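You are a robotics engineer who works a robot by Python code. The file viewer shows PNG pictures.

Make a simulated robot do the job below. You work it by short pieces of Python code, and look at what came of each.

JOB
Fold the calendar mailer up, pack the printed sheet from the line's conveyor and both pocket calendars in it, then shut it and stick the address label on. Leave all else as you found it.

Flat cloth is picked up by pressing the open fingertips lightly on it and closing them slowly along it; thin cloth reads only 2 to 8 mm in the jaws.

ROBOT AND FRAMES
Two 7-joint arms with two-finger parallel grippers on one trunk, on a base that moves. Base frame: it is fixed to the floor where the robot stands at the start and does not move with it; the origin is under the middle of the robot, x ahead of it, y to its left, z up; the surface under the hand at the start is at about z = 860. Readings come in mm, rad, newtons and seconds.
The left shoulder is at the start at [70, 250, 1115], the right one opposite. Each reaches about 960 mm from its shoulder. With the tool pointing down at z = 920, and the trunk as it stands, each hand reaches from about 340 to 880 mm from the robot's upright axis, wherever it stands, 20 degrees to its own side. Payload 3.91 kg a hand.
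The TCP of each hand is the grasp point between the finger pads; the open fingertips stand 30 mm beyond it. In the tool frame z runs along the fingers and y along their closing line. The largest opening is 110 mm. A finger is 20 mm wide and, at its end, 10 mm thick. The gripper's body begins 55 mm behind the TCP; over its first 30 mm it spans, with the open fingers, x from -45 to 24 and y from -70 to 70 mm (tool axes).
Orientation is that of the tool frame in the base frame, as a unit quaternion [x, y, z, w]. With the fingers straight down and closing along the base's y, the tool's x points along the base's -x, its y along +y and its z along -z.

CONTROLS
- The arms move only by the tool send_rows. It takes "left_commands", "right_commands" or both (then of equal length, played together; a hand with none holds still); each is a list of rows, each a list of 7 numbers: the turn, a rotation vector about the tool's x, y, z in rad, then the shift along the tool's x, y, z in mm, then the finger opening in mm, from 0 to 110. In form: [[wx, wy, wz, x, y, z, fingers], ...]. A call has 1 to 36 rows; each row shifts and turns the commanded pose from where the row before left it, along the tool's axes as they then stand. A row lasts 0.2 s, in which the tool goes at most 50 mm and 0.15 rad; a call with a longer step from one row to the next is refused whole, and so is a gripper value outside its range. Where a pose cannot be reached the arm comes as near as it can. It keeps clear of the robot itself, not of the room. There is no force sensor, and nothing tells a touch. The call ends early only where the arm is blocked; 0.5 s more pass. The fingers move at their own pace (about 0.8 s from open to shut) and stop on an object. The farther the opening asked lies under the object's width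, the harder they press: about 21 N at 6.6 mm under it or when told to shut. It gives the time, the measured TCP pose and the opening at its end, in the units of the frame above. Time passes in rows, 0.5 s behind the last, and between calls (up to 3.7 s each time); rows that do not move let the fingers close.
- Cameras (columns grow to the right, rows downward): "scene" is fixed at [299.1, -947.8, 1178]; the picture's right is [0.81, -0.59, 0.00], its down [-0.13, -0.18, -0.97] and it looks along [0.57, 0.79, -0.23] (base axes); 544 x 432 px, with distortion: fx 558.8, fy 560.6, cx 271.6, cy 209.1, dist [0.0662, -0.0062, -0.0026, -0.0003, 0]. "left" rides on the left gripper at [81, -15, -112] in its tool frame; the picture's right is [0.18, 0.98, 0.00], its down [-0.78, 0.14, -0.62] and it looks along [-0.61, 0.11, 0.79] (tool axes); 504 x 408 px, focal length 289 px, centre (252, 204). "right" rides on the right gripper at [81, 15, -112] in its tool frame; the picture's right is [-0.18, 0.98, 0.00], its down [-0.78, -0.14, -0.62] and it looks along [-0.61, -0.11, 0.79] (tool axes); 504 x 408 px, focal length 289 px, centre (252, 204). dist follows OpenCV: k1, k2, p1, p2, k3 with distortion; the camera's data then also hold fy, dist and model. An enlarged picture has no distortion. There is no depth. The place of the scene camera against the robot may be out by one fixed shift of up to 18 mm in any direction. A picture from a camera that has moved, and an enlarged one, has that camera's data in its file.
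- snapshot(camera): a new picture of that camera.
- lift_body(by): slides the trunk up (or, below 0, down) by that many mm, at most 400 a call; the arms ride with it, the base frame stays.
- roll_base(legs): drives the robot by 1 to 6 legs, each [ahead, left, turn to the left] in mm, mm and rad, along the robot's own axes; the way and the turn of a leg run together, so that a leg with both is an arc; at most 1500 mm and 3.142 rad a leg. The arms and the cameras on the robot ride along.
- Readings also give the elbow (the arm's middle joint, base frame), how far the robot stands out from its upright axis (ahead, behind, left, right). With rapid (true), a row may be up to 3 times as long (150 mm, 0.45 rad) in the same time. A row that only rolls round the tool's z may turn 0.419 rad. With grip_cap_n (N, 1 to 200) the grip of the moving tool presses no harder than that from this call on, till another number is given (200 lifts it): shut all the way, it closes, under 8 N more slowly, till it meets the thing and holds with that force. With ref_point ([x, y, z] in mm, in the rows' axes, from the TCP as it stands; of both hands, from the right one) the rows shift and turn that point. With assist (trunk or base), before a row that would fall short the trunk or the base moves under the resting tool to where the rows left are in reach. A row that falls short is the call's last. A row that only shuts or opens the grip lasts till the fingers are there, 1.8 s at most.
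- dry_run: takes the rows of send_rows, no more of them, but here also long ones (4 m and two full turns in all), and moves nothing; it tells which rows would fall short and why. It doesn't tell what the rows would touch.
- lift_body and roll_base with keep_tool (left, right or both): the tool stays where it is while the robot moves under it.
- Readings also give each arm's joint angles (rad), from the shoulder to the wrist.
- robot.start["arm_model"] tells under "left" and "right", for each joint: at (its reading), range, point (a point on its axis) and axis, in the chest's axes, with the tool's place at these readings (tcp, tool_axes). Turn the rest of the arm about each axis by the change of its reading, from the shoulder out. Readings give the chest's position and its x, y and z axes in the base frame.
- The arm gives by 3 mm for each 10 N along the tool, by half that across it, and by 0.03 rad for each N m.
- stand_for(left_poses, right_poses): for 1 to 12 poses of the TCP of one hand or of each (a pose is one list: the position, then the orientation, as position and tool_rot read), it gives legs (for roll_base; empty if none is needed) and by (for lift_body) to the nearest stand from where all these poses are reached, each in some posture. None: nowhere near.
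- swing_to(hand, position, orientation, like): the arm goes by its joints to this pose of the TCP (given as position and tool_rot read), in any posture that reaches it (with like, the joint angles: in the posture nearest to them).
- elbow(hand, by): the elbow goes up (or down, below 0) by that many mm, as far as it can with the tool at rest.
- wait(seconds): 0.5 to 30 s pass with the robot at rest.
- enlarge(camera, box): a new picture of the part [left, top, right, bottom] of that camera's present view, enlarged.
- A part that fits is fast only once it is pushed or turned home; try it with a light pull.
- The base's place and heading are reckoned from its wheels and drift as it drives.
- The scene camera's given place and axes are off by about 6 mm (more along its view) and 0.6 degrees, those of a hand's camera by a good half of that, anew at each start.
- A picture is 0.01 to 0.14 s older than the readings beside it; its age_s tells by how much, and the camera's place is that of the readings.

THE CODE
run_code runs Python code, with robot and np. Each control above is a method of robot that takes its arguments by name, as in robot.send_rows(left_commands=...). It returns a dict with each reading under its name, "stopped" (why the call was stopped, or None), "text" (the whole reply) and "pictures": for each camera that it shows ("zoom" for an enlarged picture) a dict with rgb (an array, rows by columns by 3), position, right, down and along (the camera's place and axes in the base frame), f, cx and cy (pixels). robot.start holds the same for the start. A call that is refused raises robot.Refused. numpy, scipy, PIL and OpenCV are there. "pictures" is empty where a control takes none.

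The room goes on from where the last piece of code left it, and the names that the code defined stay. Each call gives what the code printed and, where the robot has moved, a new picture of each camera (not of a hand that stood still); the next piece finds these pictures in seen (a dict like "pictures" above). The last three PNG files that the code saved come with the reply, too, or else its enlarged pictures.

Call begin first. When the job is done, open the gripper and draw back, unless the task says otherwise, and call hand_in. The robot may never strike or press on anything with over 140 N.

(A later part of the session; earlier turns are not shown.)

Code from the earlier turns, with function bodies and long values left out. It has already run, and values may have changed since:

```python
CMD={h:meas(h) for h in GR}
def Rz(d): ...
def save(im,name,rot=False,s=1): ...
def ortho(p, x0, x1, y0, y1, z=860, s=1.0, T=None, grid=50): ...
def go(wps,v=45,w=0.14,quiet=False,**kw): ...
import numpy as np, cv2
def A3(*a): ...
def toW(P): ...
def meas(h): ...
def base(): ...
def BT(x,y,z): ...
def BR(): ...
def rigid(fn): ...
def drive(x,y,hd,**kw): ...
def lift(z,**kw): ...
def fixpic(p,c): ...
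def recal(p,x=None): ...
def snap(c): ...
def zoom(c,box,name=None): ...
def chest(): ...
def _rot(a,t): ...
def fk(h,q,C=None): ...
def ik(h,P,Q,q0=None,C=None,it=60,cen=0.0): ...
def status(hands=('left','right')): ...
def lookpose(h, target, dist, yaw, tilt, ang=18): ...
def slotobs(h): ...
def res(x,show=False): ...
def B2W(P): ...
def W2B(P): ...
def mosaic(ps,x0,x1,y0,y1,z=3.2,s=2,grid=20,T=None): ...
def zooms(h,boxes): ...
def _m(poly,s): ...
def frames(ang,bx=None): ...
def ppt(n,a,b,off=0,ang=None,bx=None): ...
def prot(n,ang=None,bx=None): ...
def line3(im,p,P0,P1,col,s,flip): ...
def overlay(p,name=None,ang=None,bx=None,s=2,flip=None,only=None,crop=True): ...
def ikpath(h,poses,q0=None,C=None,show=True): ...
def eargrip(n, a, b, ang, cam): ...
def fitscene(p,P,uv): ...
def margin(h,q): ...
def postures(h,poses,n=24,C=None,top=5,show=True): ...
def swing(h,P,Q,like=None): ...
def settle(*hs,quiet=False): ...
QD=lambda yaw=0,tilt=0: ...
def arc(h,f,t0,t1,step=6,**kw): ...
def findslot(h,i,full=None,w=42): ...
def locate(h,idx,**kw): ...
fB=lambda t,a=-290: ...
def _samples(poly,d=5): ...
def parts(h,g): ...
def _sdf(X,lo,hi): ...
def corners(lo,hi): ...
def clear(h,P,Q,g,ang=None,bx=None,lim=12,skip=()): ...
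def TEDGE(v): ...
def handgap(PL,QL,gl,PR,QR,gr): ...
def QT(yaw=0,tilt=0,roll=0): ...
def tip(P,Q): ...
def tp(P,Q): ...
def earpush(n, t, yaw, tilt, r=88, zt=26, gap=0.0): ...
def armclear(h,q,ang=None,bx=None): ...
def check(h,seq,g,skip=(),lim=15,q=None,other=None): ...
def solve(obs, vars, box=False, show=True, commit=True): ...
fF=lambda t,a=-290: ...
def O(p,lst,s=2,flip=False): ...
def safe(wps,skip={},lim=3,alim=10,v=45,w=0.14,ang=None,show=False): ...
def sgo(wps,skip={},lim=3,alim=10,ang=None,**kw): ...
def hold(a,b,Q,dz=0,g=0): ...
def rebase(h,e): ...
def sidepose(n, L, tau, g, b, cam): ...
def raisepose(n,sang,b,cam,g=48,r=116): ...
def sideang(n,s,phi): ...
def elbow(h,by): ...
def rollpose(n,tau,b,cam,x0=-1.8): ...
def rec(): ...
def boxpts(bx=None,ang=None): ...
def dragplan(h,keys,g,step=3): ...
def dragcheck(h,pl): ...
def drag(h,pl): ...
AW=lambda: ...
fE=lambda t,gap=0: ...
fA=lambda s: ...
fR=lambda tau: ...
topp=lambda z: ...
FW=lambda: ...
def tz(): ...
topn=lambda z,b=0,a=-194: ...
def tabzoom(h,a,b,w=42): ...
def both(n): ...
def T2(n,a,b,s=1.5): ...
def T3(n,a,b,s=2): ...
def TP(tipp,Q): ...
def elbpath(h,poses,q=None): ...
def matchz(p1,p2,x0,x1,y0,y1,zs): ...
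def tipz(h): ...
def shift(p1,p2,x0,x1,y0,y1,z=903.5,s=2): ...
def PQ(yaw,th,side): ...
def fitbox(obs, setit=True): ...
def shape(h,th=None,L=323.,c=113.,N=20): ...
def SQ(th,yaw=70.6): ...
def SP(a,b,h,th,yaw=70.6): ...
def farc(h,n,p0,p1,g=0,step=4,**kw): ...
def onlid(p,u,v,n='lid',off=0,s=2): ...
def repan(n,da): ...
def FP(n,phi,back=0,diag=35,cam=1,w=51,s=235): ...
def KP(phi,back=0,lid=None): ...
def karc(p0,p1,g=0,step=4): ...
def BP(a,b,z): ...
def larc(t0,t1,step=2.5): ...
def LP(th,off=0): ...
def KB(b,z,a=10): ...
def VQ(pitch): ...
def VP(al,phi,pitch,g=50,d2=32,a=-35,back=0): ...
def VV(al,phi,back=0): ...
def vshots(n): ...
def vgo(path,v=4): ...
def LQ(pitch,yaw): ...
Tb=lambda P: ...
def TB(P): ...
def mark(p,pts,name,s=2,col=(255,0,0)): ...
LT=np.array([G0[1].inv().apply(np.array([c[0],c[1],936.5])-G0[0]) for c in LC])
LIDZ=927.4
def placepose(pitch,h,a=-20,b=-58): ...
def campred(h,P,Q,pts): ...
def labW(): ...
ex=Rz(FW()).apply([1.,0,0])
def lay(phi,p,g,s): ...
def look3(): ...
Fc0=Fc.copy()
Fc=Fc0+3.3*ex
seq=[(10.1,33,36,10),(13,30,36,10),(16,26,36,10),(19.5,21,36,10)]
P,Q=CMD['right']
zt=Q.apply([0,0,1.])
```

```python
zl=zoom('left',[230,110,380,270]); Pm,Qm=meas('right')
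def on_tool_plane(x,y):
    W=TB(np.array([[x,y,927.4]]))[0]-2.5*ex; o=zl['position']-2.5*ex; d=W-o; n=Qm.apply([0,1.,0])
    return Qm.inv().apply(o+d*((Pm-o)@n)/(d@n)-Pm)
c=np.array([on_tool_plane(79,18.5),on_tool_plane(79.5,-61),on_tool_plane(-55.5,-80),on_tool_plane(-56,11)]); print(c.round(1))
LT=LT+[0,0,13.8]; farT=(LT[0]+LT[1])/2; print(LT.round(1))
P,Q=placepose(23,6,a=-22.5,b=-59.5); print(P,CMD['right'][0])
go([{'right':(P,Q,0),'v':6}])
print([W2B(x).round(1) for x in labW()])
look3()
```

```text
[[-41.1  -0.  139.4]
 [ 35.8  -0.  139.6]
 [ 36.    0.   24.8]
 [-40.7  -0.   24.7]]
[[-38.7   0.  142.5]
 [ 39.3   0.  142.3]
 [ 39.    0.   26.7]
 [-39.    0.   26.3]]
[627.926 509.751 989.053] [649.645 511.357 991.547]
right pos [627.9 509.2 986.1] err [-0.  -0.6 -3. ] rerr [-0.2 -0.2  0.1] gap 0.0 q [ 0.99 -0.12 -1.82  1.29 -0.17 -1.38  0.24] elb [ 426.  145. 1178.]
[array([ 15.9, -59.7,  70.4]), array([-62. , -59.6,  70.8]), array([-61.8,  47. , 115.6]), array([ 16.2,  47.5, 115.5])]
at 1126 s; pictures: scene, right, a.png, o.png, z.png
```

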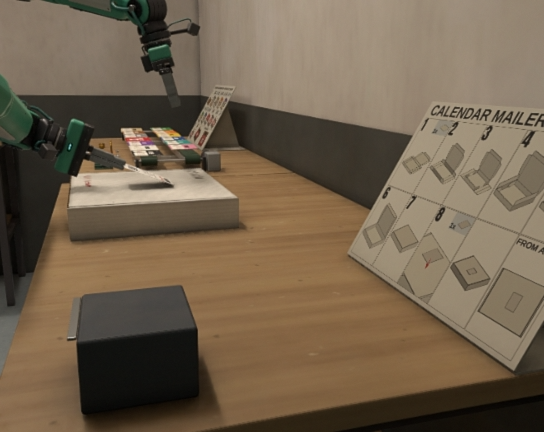

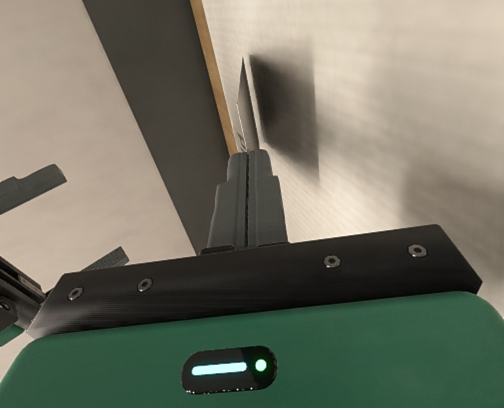

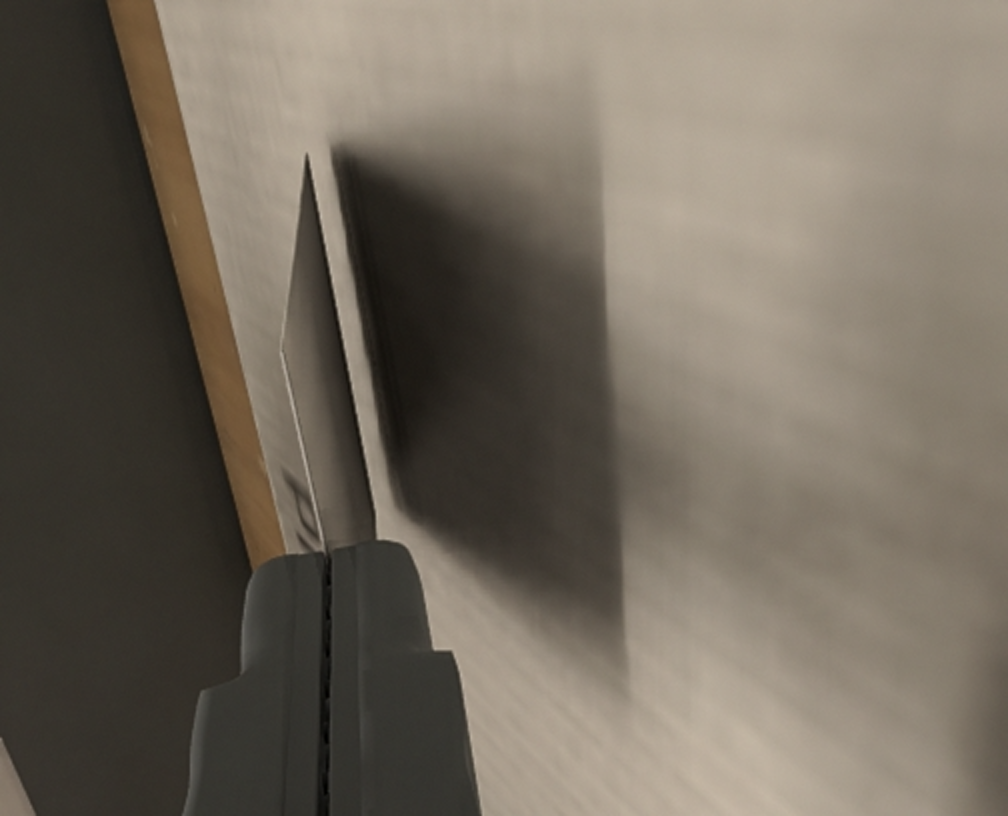

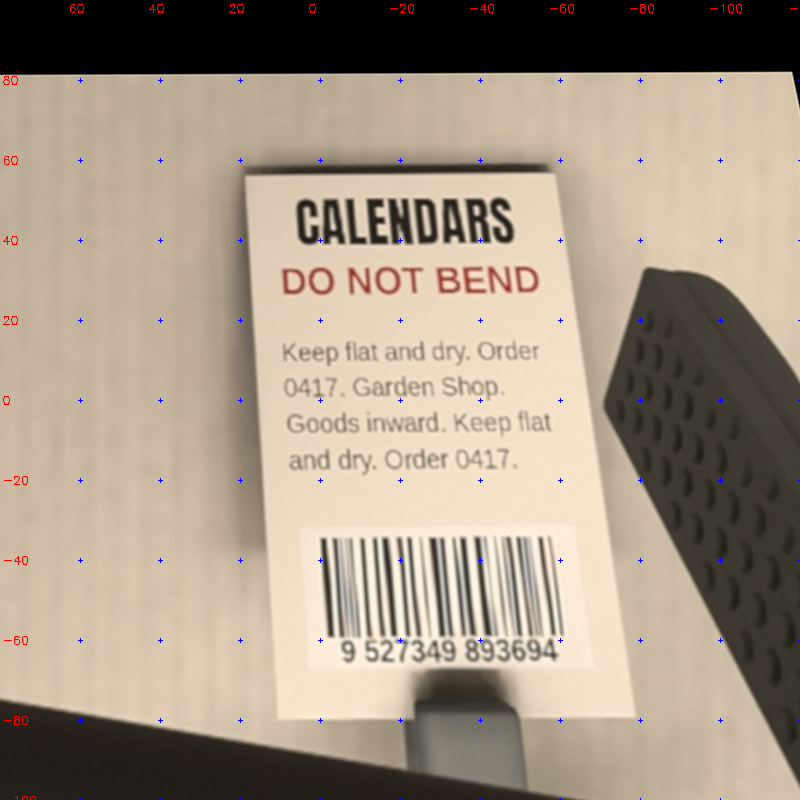

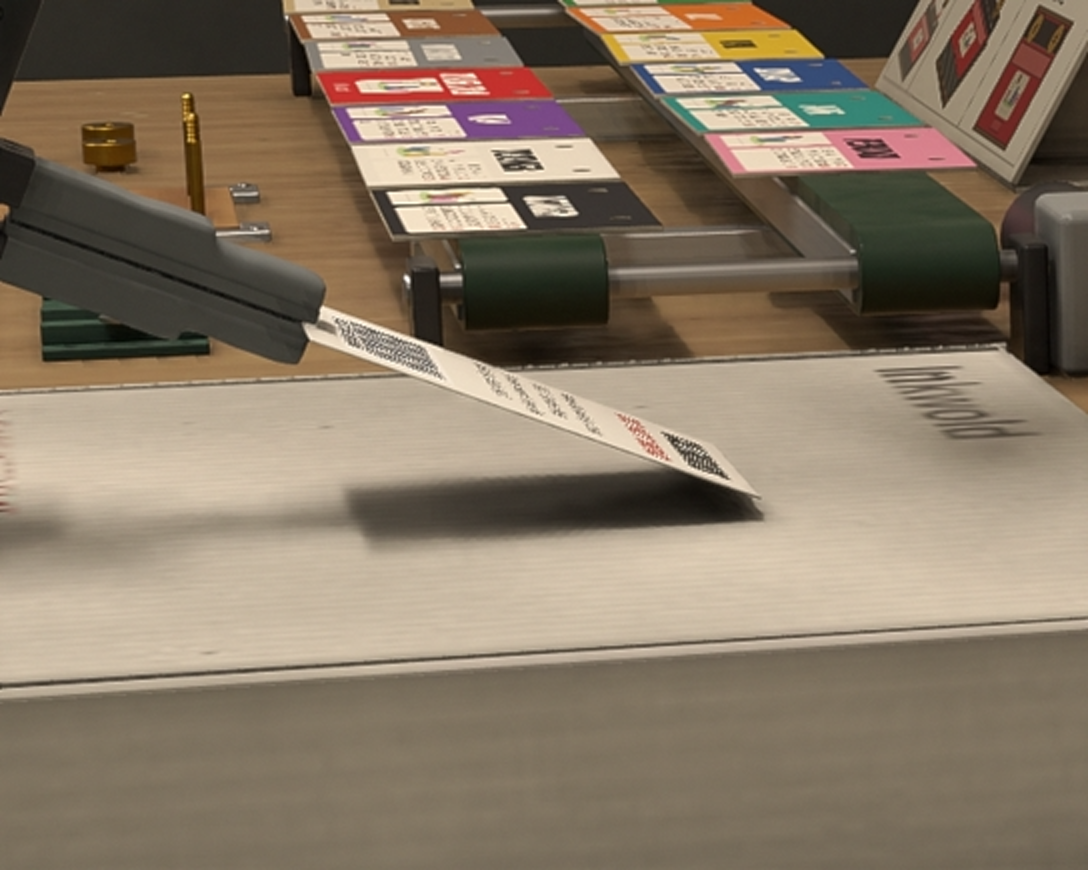

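```python
P,Q=CMD['right']; P=P+[0,0,-4.8]
go([{'right':(P,Q,0),'v':1.6}])
s0=5.3
Fc=P+Q.apply([0.3,0,30-s0+116])
seq=[(23,23,0,s0),(20.2,23,11,s0),(17.4,23,22,s0),(14.6,23,33,s0),(11.8,23,44,s0),(9.0,23,55,s0),(8.2,23,59,s0)]
for s_ in seq: print(s_,lay(*s_)[0].round(1),lay(*s_)[3:])
print(P)
look3()
```

```text
right pos [625.4 510.9 981.4] err [-2.6  1.2 -2.9] rerr [-0.2 -0.4  0.2] gap 0.0 q [ 1.   -0.12 -1.84  1.28 -0.16 -1.38  0.26] elb [ 427.  148. 1180.]
(23, 23, 0, 5.3) [627.9 509.8 984.3] (np.float64(35.9), np.float64(11.1))
(20.2, 23, 11, 5.3) [628.  509.8 984. ] (np.float64(30.7), np.float64(10.9))
(17.4, 23, 22, 5.3) [628.3 509.8 983.7] (np.float64(25.3), np.float64(10.6))
(14.6, 23, 33, 5.3) [628.9 509.8 983.4] (np.float64(19.8), np.float64(10.3))
(11.8, 23, 44, 5.3) [629.7 509.9 982.9] (np.float64(14.3), np.float64(9.8))
(9.0, 23, 55, 5.3) [630.9 510.  982.4] (np.float64(8.7), np.float64(9.3))
(8.2, 23, 59, 5.3) [631.4 510.  982.6] (np.float64(7.1), np.float64(9.5))
[627.926 509.751 984.253]
at 1126 s; pictures: scene, right, a.png, o.png, z.png
```

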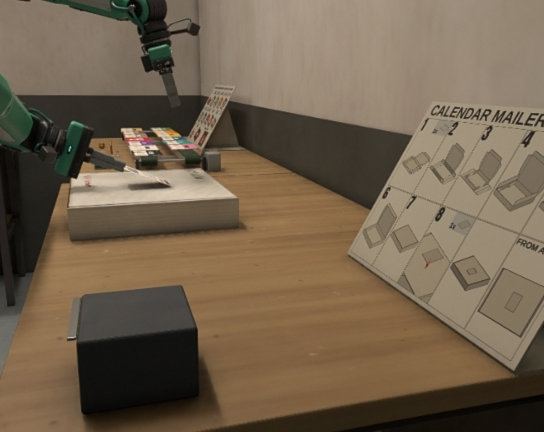

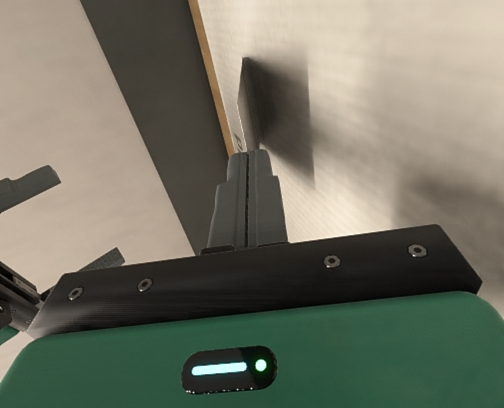

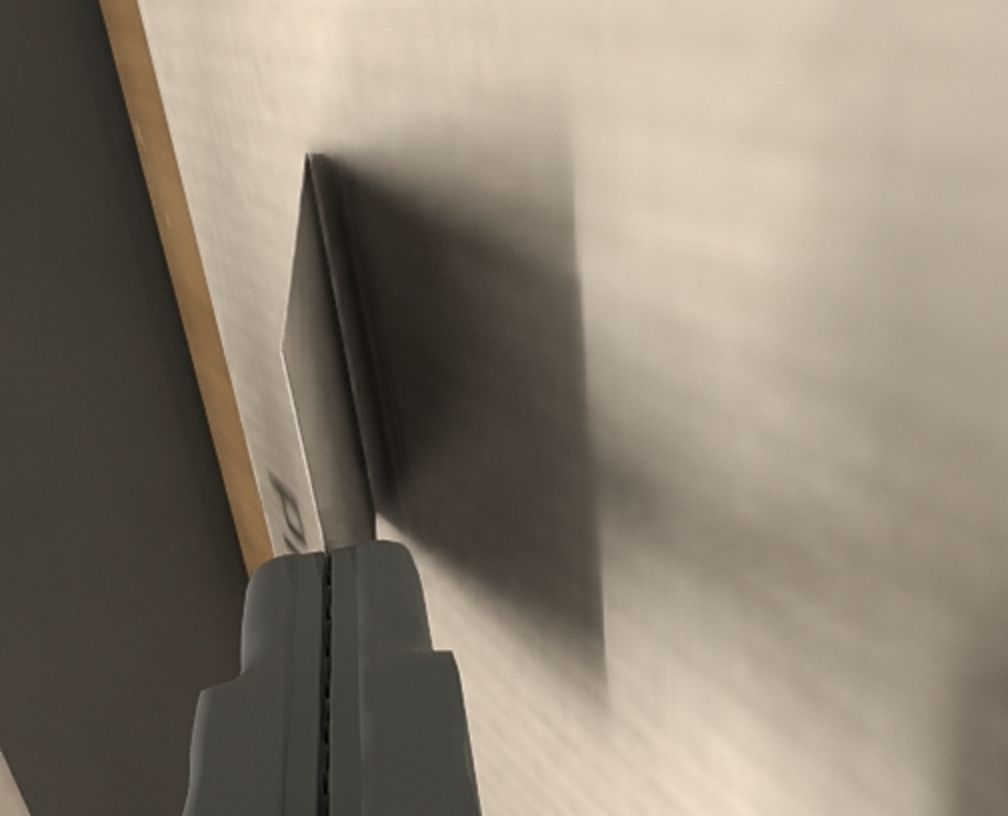

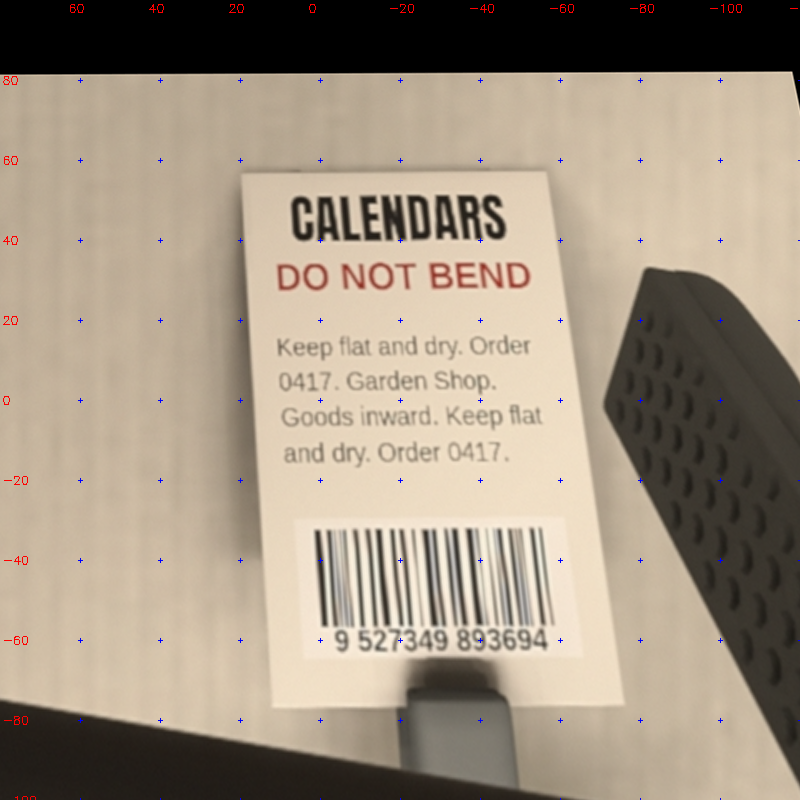

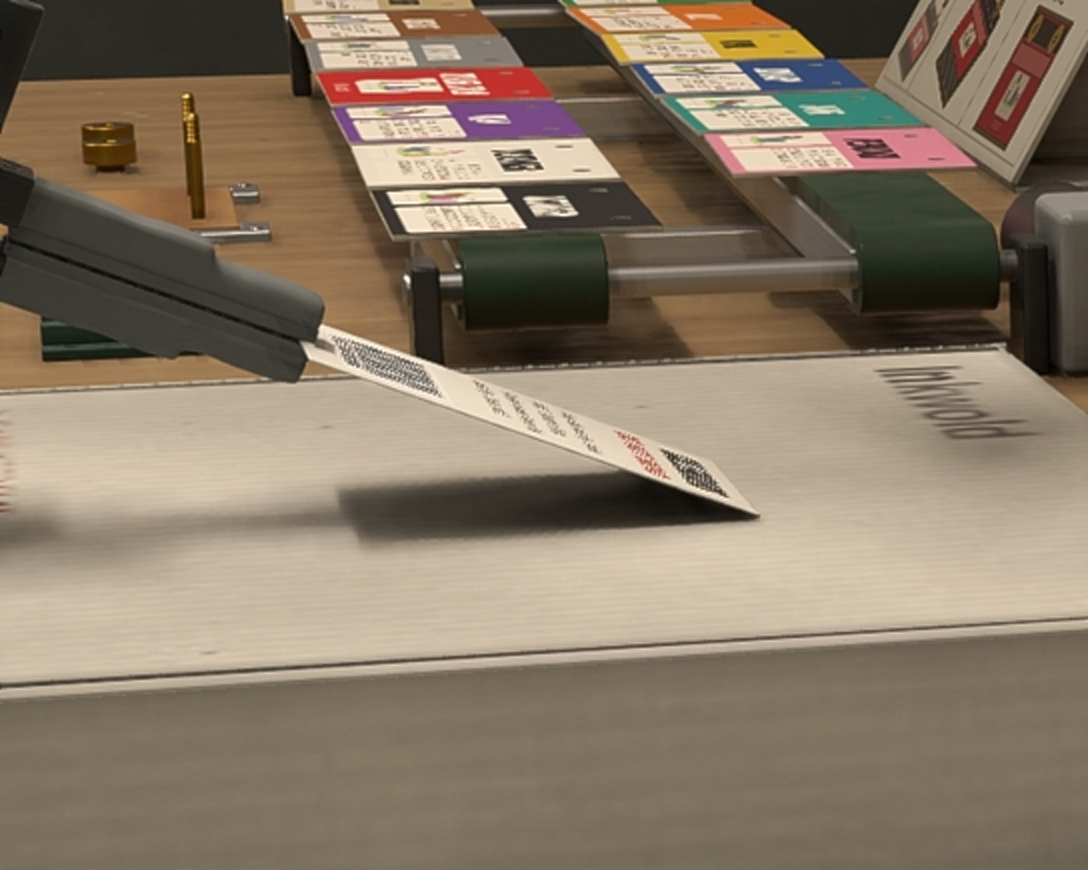

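```python
ey=Rz(FW()).apply([0,1.,0])
Fc=Fc+1.0*ex-1.5*ey
go([{'right':lay(23,23,0,s0)[:3],'n':2}],quiet=True)
Pe,Qe,ge=lay(*seq[-1])[:3]
go([{'right':lay(*s_)[:3],'n':1} for s_ in seq[1:]]+[{'right':(Pe-5*ex,Qe,ge),'n':1},{'right':(Pe-12*ex,Qe,ge),'n':1},{'right':(Pe-20*ex+[0,0,2],Qe,ge),'n':1},{'right':(Pe-28*ex+[0,0,14],Qe,ge),'n':2}])
look3()
```

```text
right pos [603.  506.5 993.2] err [-1.6 -0.  -3.4] rerr [-0.3  0.3  0.3] gap 59.2 q [ 0.99 -0.1  -1.83  1.38 -0.16 -1.45  0.23] elb [ 426.  134. 1176.]
at 1130 s; pictures: scene, right, a.png, o.png, z.png
```

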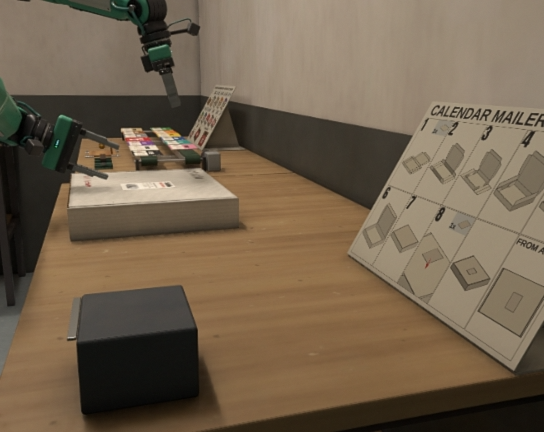

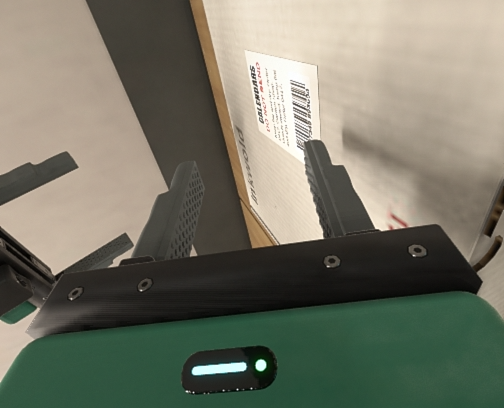

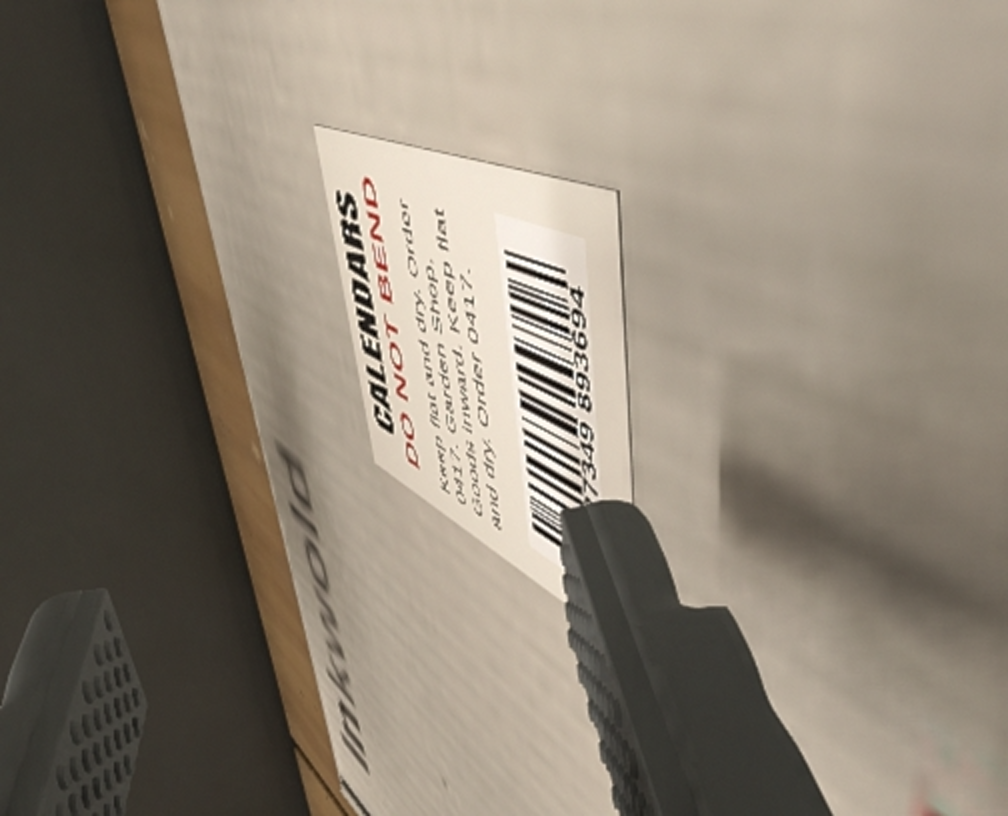

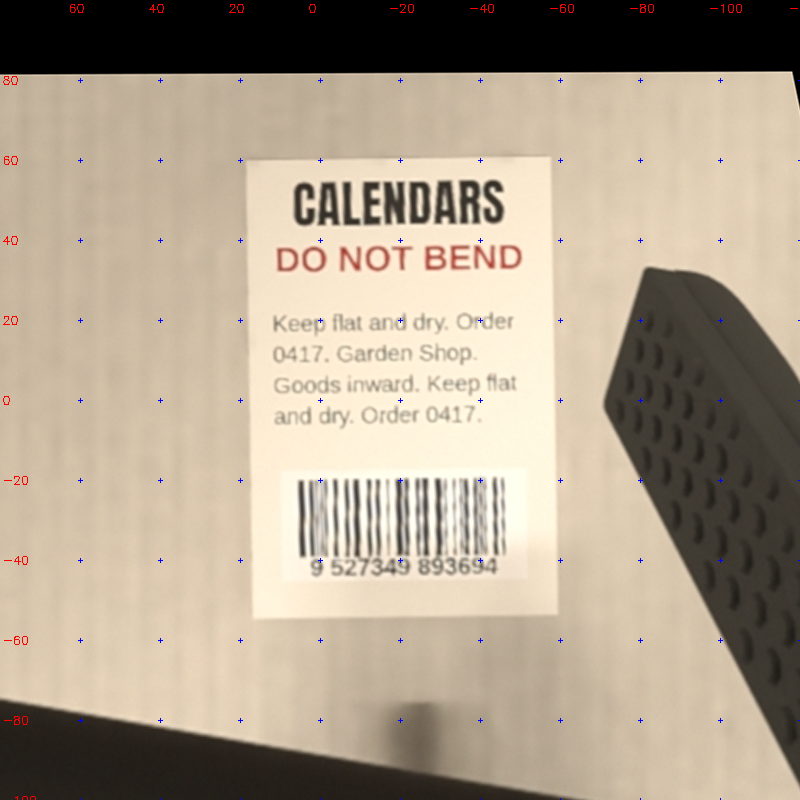

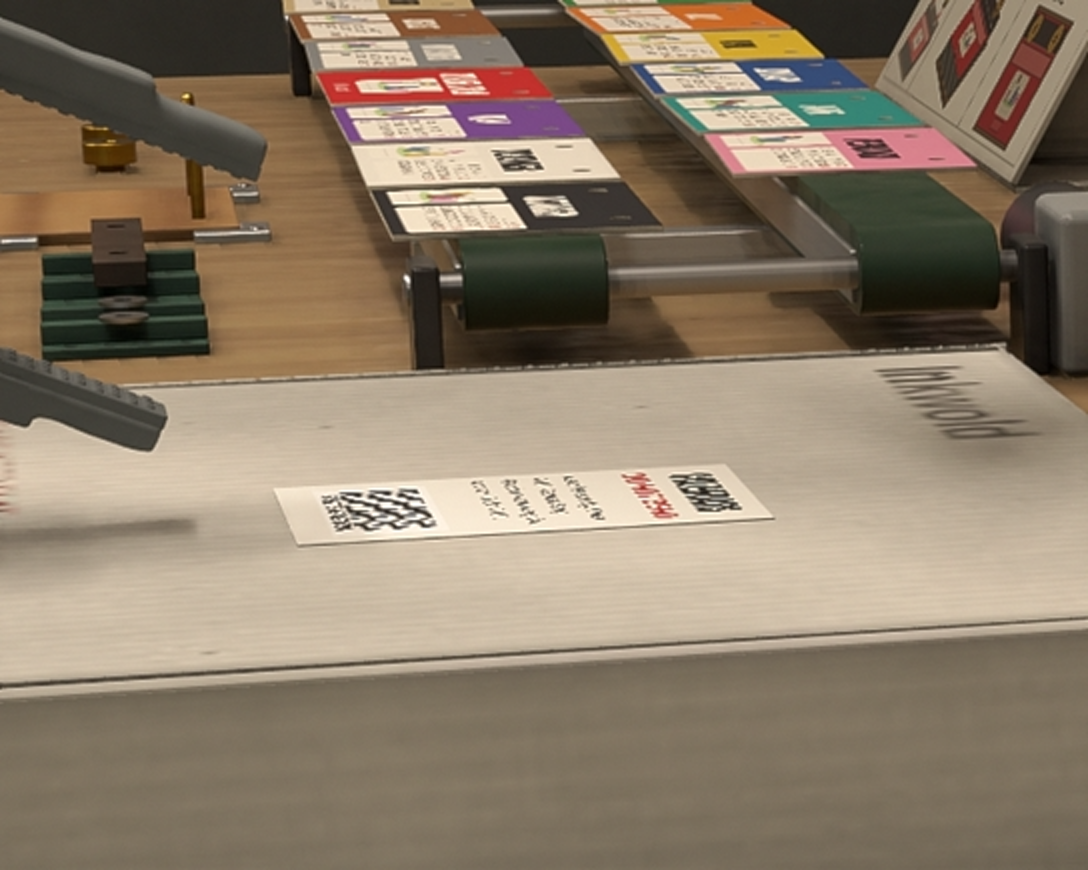

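```python
Pr,Qr=CMD['right']
go([{'right':(Pr+[-20,0,25],Qr,59),'v':15},{'right':((560,400,1030),LQ(20,12),59),'v':30}])
Qp=QT(FW(),0)
def pp(a,b,h): return TP(BP(a,b,LIDZ+h),Qp)
elbpath('left',[(pp(-20,0,120),Qp),(pp(-20,0,10),Qp),(pp(-45,-45,0),Qp),(pp(5,45,0),Qp)])
go([{'left':(pp(-20,0,120),Qp,0),'v':30},{'left':(pp(-20,0,12),Qp,0),'v':25}])
print(W2B(tipz('left')))
z1=zoom('scene',[90,130,210,226]); save(z1,'z.png',s=2)
pr=snap('right'); save(pr,'r.png',s=2)
```

```text
right pos [ 558.6  401.4 1028.4] err [-1.4  1.4 -1.6] rerr [-0.4  0.1  0.1] gap 59.2 q [ 1.07  0.21 -1.92  1.83 -0.28 -1.49  0.25] elb [ 442.   15. 1202.]
[ 699.  517. 1077.] [ 1.51  0.55 -1.82  1.4  -1.58  1.29  0.93] e 0.0 0.0 elb [ 451.  773. 1371.] wr [ 699.  517. 1267.]
[699. 517. 967.] [ 1.35  0.48 -1.86  1.25 -1.65  1.14  0.89] e 0.2 0.023 elb [ 455.  748. 1313.] wr [ 699.  517. 1157.]
[746. 496. 957.] [ 1.32  0.34 -1.83  0.99 -1.59  1.15  0.76] e 0.1 0.003 elb [ 471.  694. 1297.] wr [ 746.  496. 1147.]
[652. 539. 957.] [ 1.35  0.59 -1.9   1.43 -1.71  1.1   0.98] e 0.0 0.0 elb [ 435.  786. 1317.] wr [ 653.  539. 1147.]
left pos [701.  518.7 969.1] err [ 1.8  1.5 -0.3] rerr [-0.2 -0.2  0. ] gap 0.0 q [ 1.36  0.49 -1.88  1.27 -1.64  1.13  0.9 ] elb [ 452.  749. 1319.]
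[-18.754  -1.961  78.8  ]
at 1135 s; pictures: scene, right, left, z.png, r.png
```

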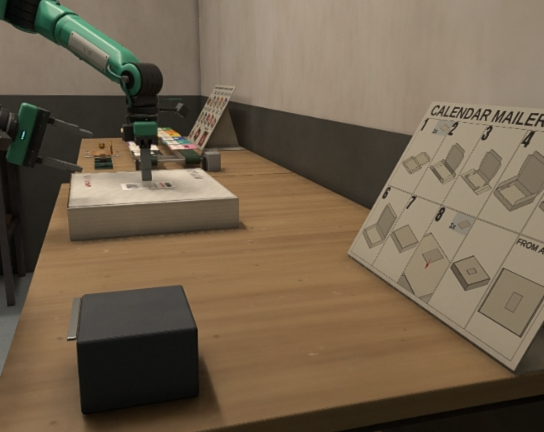

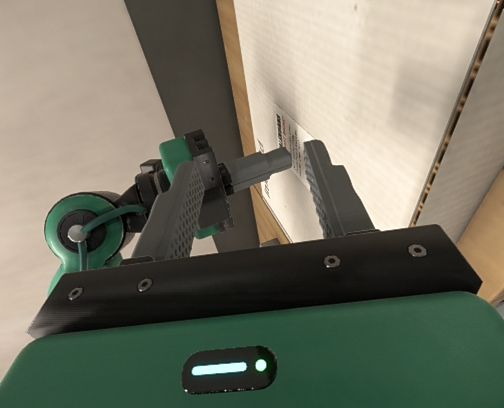

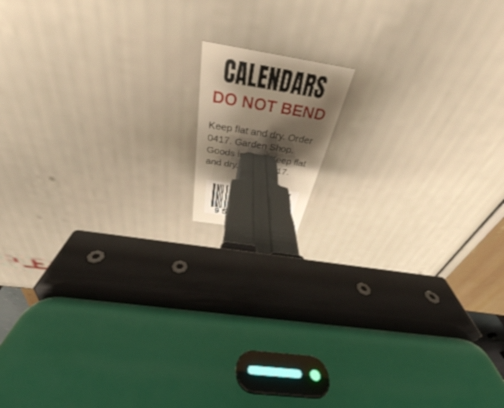

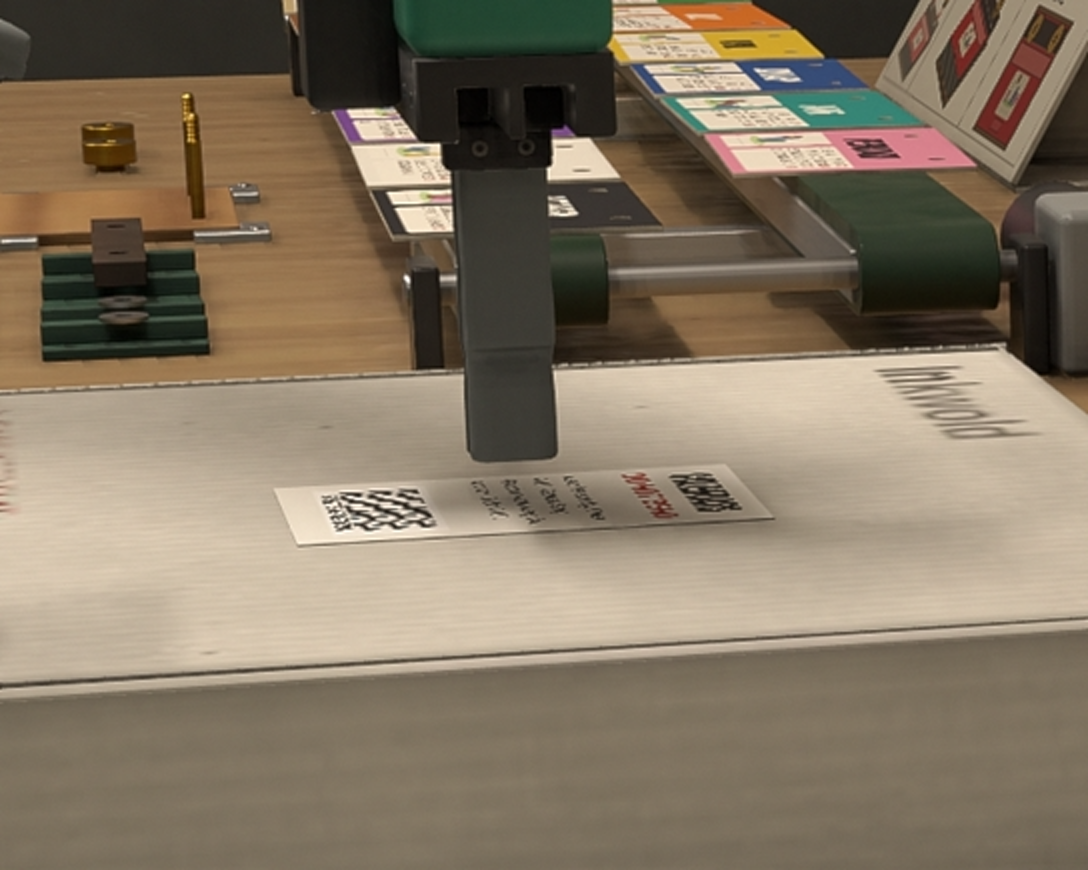

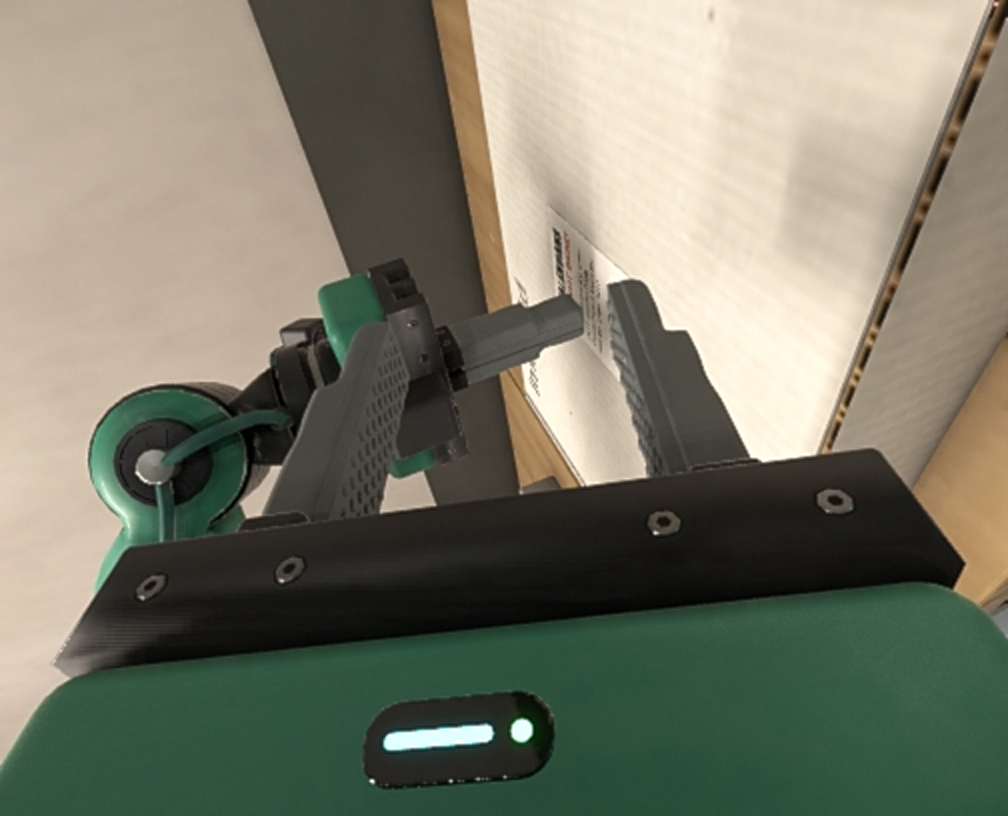

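```python
zs0=zoom('scene',[55,150,255,260]); zr0=zoom('right',[380,20,504,220])
for h in (3,0,-2,-4,-6):
    go([{'left':(pp(-20,0,h),Qp,0),'v':2.5}],quiet=True)
    print(h,(W2B(tipz('left'))-[0,0,LIDZ-860.3]).round(1))
zs1=zoom('scene',[55,150,255,260]); zr1=zoom('right',[380,20,504,220])
save(np.vstack([zs0['rgb'],zs1['rgb']]),'z.png',s=2)
save(np.hstack([zr0['rgb'],zr1['rgb']]),'r.png',s=2)
```

```text
3 [-19.2  -1.1   3.2]
0 [-20.4   0.2   0.2]
-2 [-18.4  -0.2  -1.4]
-4 [-18.2  -0.5  -3.4]
-6 [-18.2   1.5  -3.5]
at 1139 s; pictures: scene, left, z.png
```

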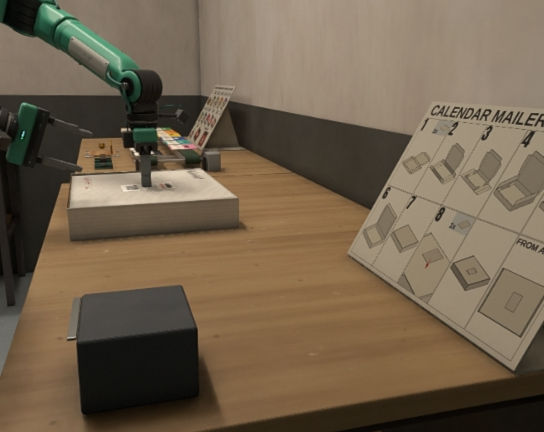

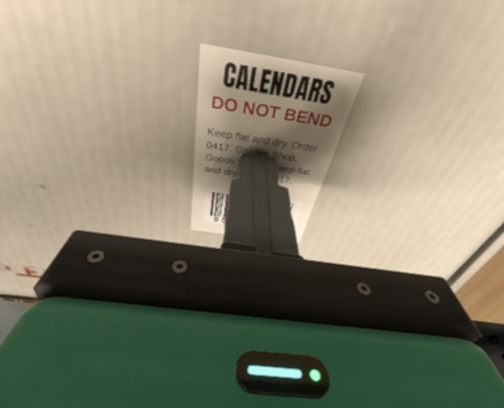

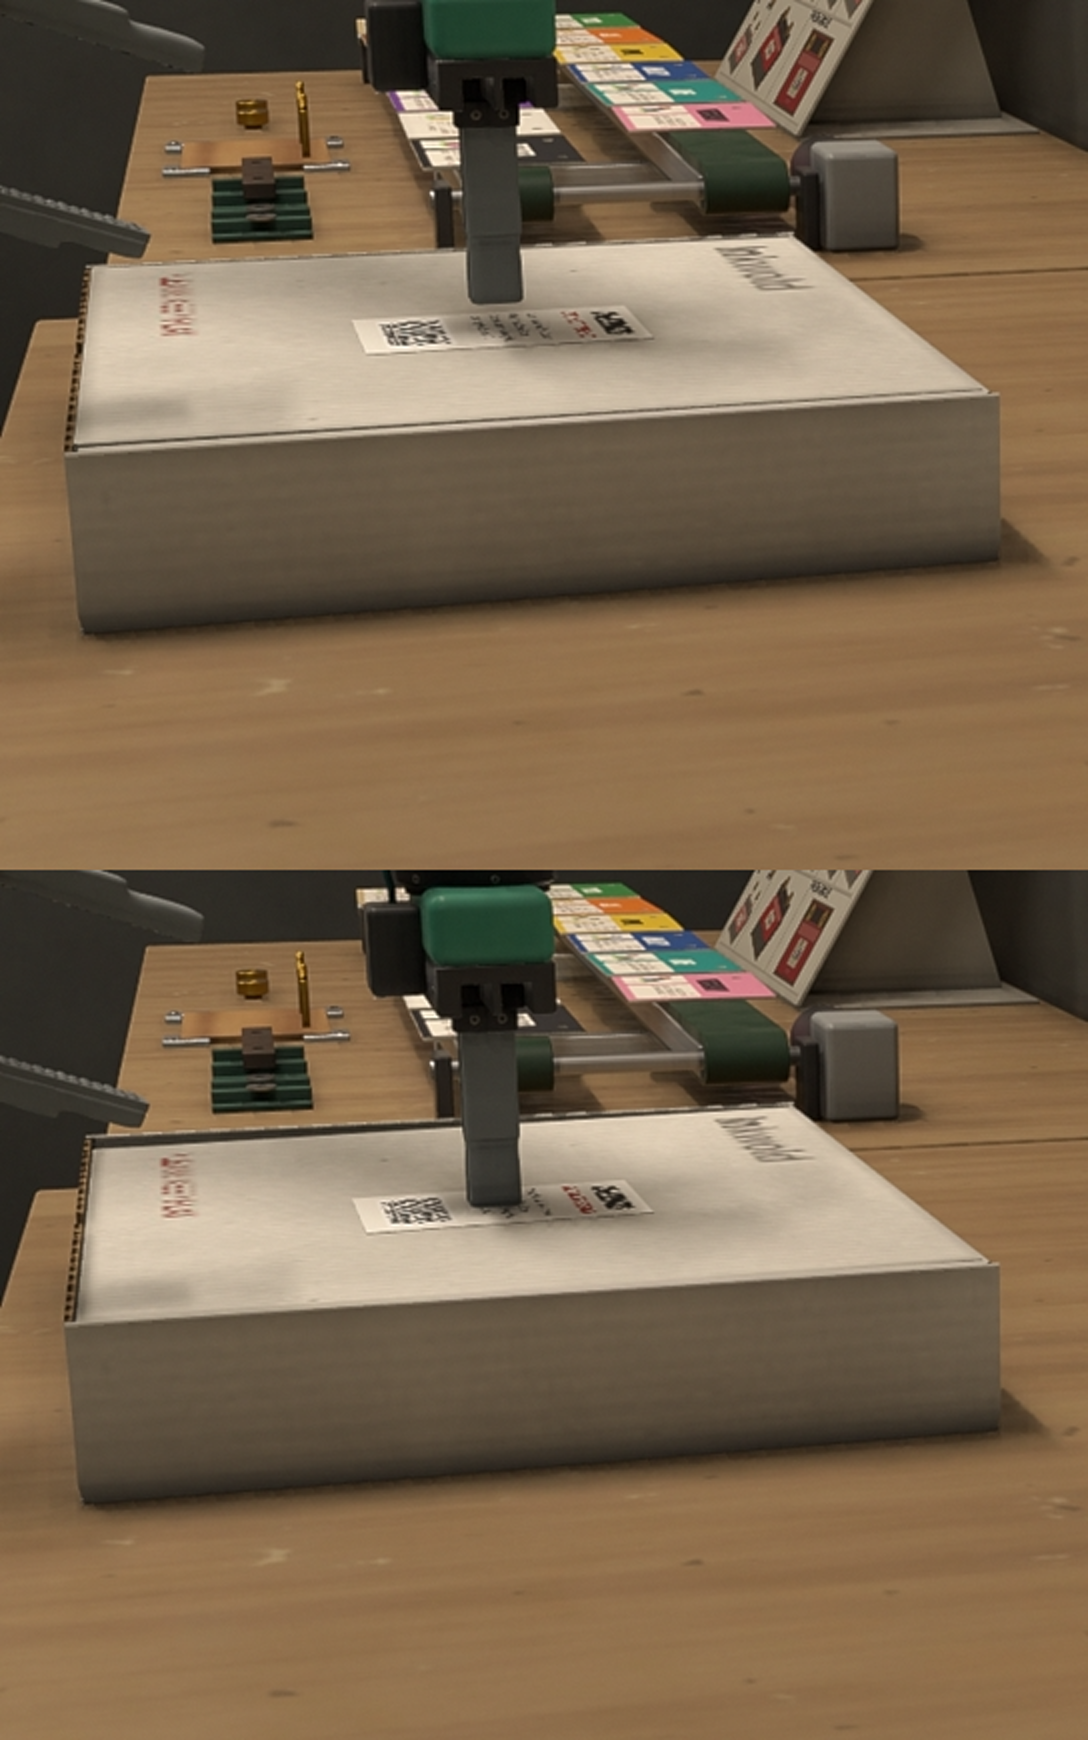

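```python
go([{'left':(pp(-20,0,-8),Qp,0),'v':1},{'left':(pp(-20,0,-8),Qp,0),'n':6}],quiet=True)
print((W2B(tipz('left'))-[0,0,LIDZ-860.3]).round(1))
zs2=zoom('scene',[55,150,255,260])
go([{'left':(pp(-20,0,2),Qp,0),'v':2.5},{'left':(pp(-20,0,12),Qp,0),'v':5},{'left':(pp(-20,0,12),Qp,0),'n':4}],quiet=True)
zs3=zoom('scene',[55,150,255,260])
save(np.vstack([z['rgb'][95:335] for z in (zs1,zs2,zs3)]),'z.png',s=2)
zr2=zoom('right',[380,20,504,220]); print(zr0['rgb'].shape)
save(np.hstack([z['rgb'] for z in (zr0,zr1,zr2)]),'r.png',s=1)
```

```text
[-18.2   1.5  -3.7]
(408, 504, 3)
at 1143 s; pictures: scene, left, z.png, r.png
```

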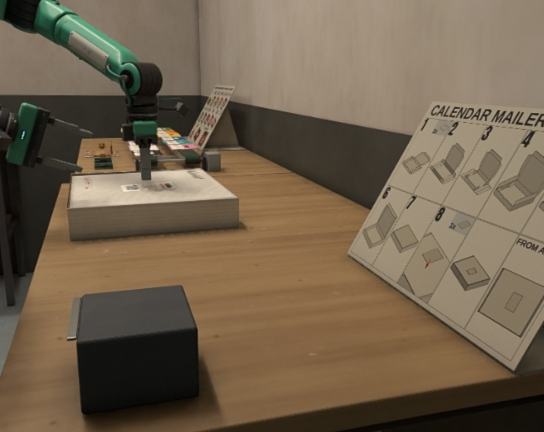

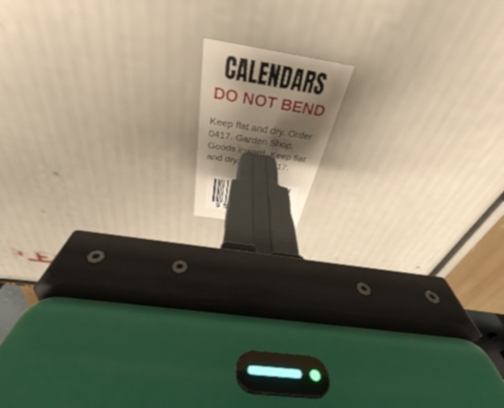

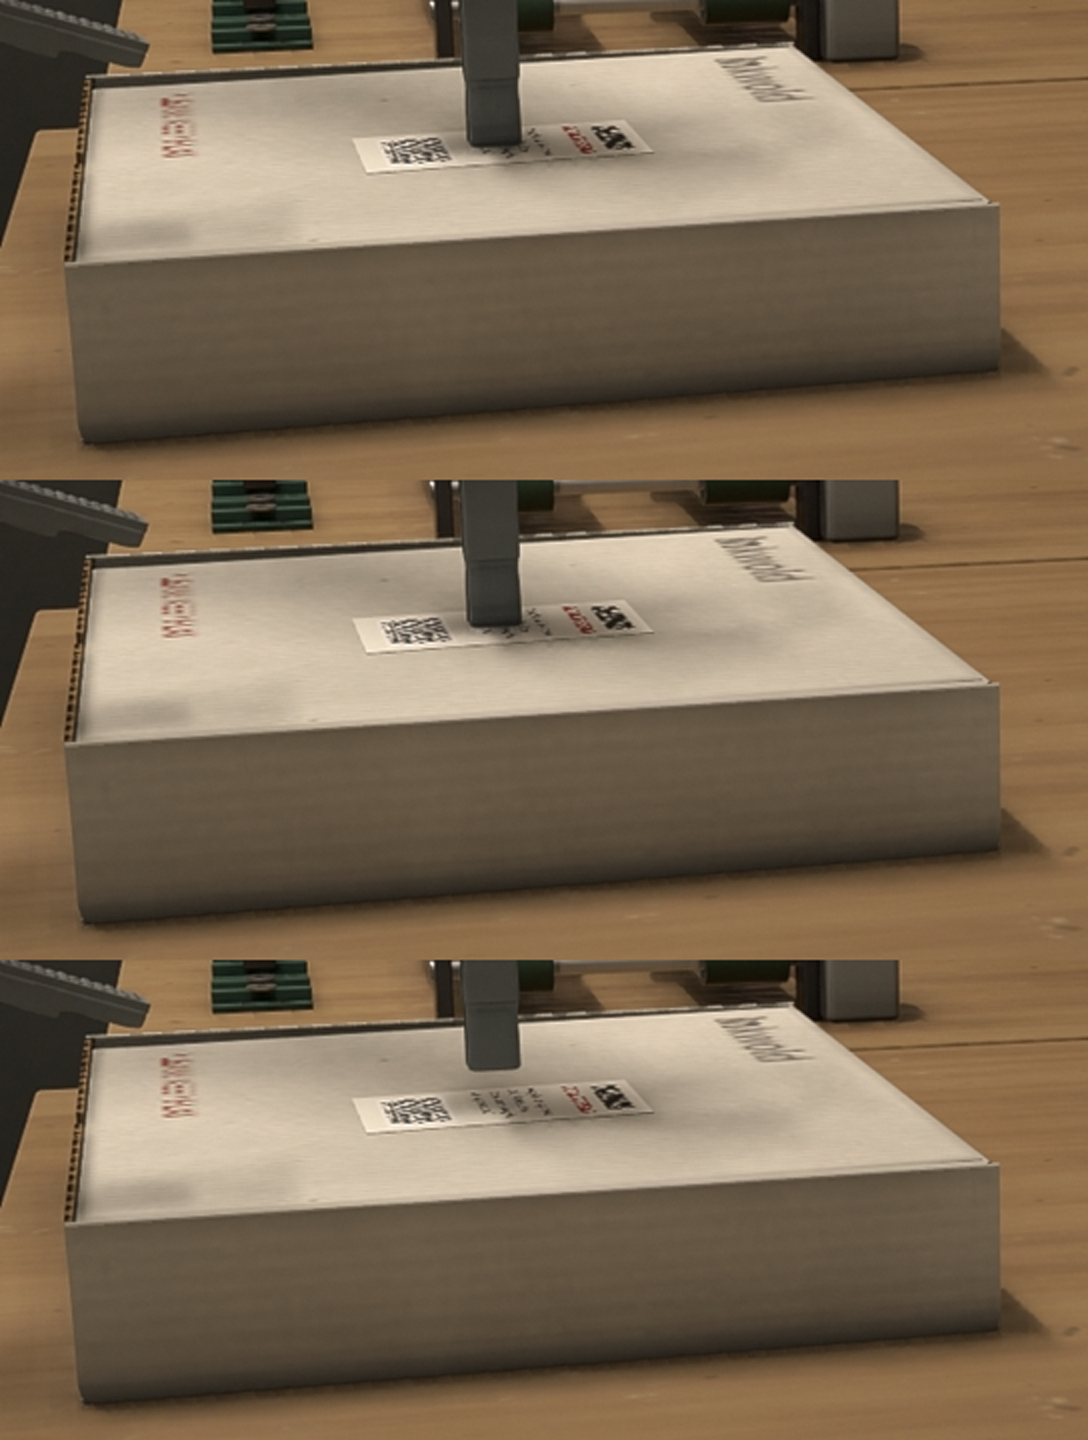

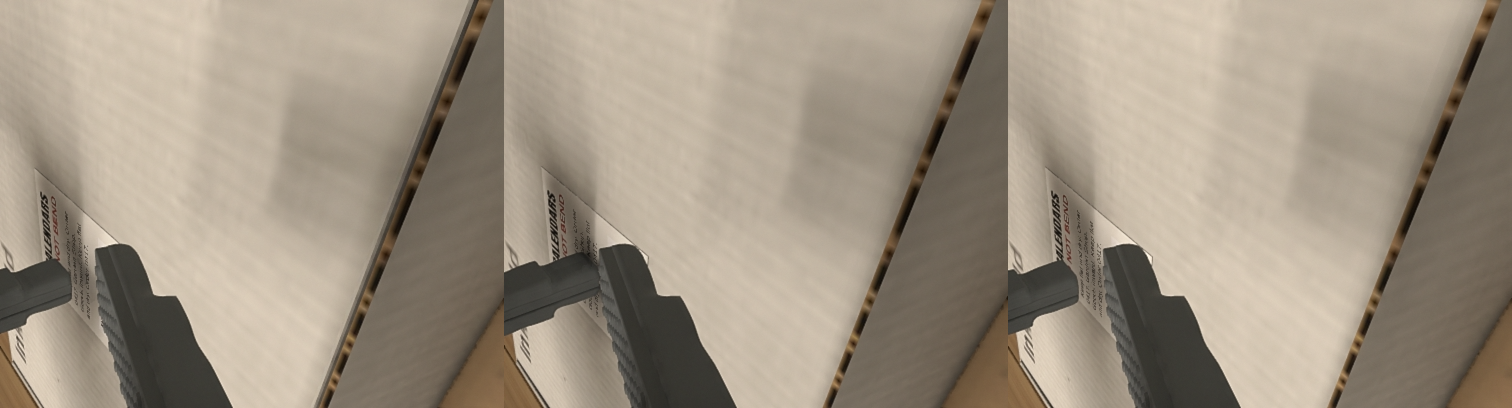

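```python
def lidh(b): return -3.2-0.019*b
pts=[(-20,-42),(5,-44),(-45,-44),(-45,0),(-45,44),(-20,42),(5,44),(5,0)]
for a,b in pts:
    h=lidh(b)
    go([{'left':(pp(a,b,h+12),Qp,0),'v':20},{'left':(pp(a,b,h+3),Qp,0),'v':5},{'left':(pp(a,b,h-4.5),Qp,0),'v':2},{'left':(pp(a,b,h-4.5),Qp,0),'n':3}],quiet=True)
    t=(W2B(tipz('left'))-[0,0,LIDZ-860.3]); print((a,b),t.round(1),'give',round(t[2]-(h-4.5),1))
    go([{'left':(pp(a,b,h+12),Qp,0),'v':5}],quiet=True)
go([{'left':(pp(-20,0,40),Qp,0),'v':15}])
zl=snap('left'); save(ortho(zl,-100,100,-120,80,z=924.4,s=4,T=TB,grid=20),'o.png')
zs4=zoom('scene',[55,150,255,260]); save(zs4['rgb'][95:335],'z.png',s=2)
```

```text
(-20, -42) [-19.3 -42.   -2.8] give 4.1
(5, -44) [  5.9 -45.6  -3. ] give 3.9
(-45, -44) [-44.4 -44.9  -3.1] give 3.8
(-45, 0) [-45.4  -0.1  -3.3] give 4.4
(-45, 44) [-44.6  44.7  -4. ] give 4.5
(-20, 42) [-19.7  42.1  -5.3] give 3.2
(5, 44) [ 6.5 43.6 -4.1] give 4.4
(5, 0) [ 6.2 -2.1 -2.9] give 4.8
left pos [699.4 518.8 995.5] err [ 0.3  1.6 -1.9] rerr [-0.1 -0.1  0. ] gap 0.0 q [ 1.4   0.51 -1.87  1.32 -1.63  1.16  0.92] elb [ 451.  760. 1333.]
at 1172 s; pictures: scene, left, o.png, z.png
```

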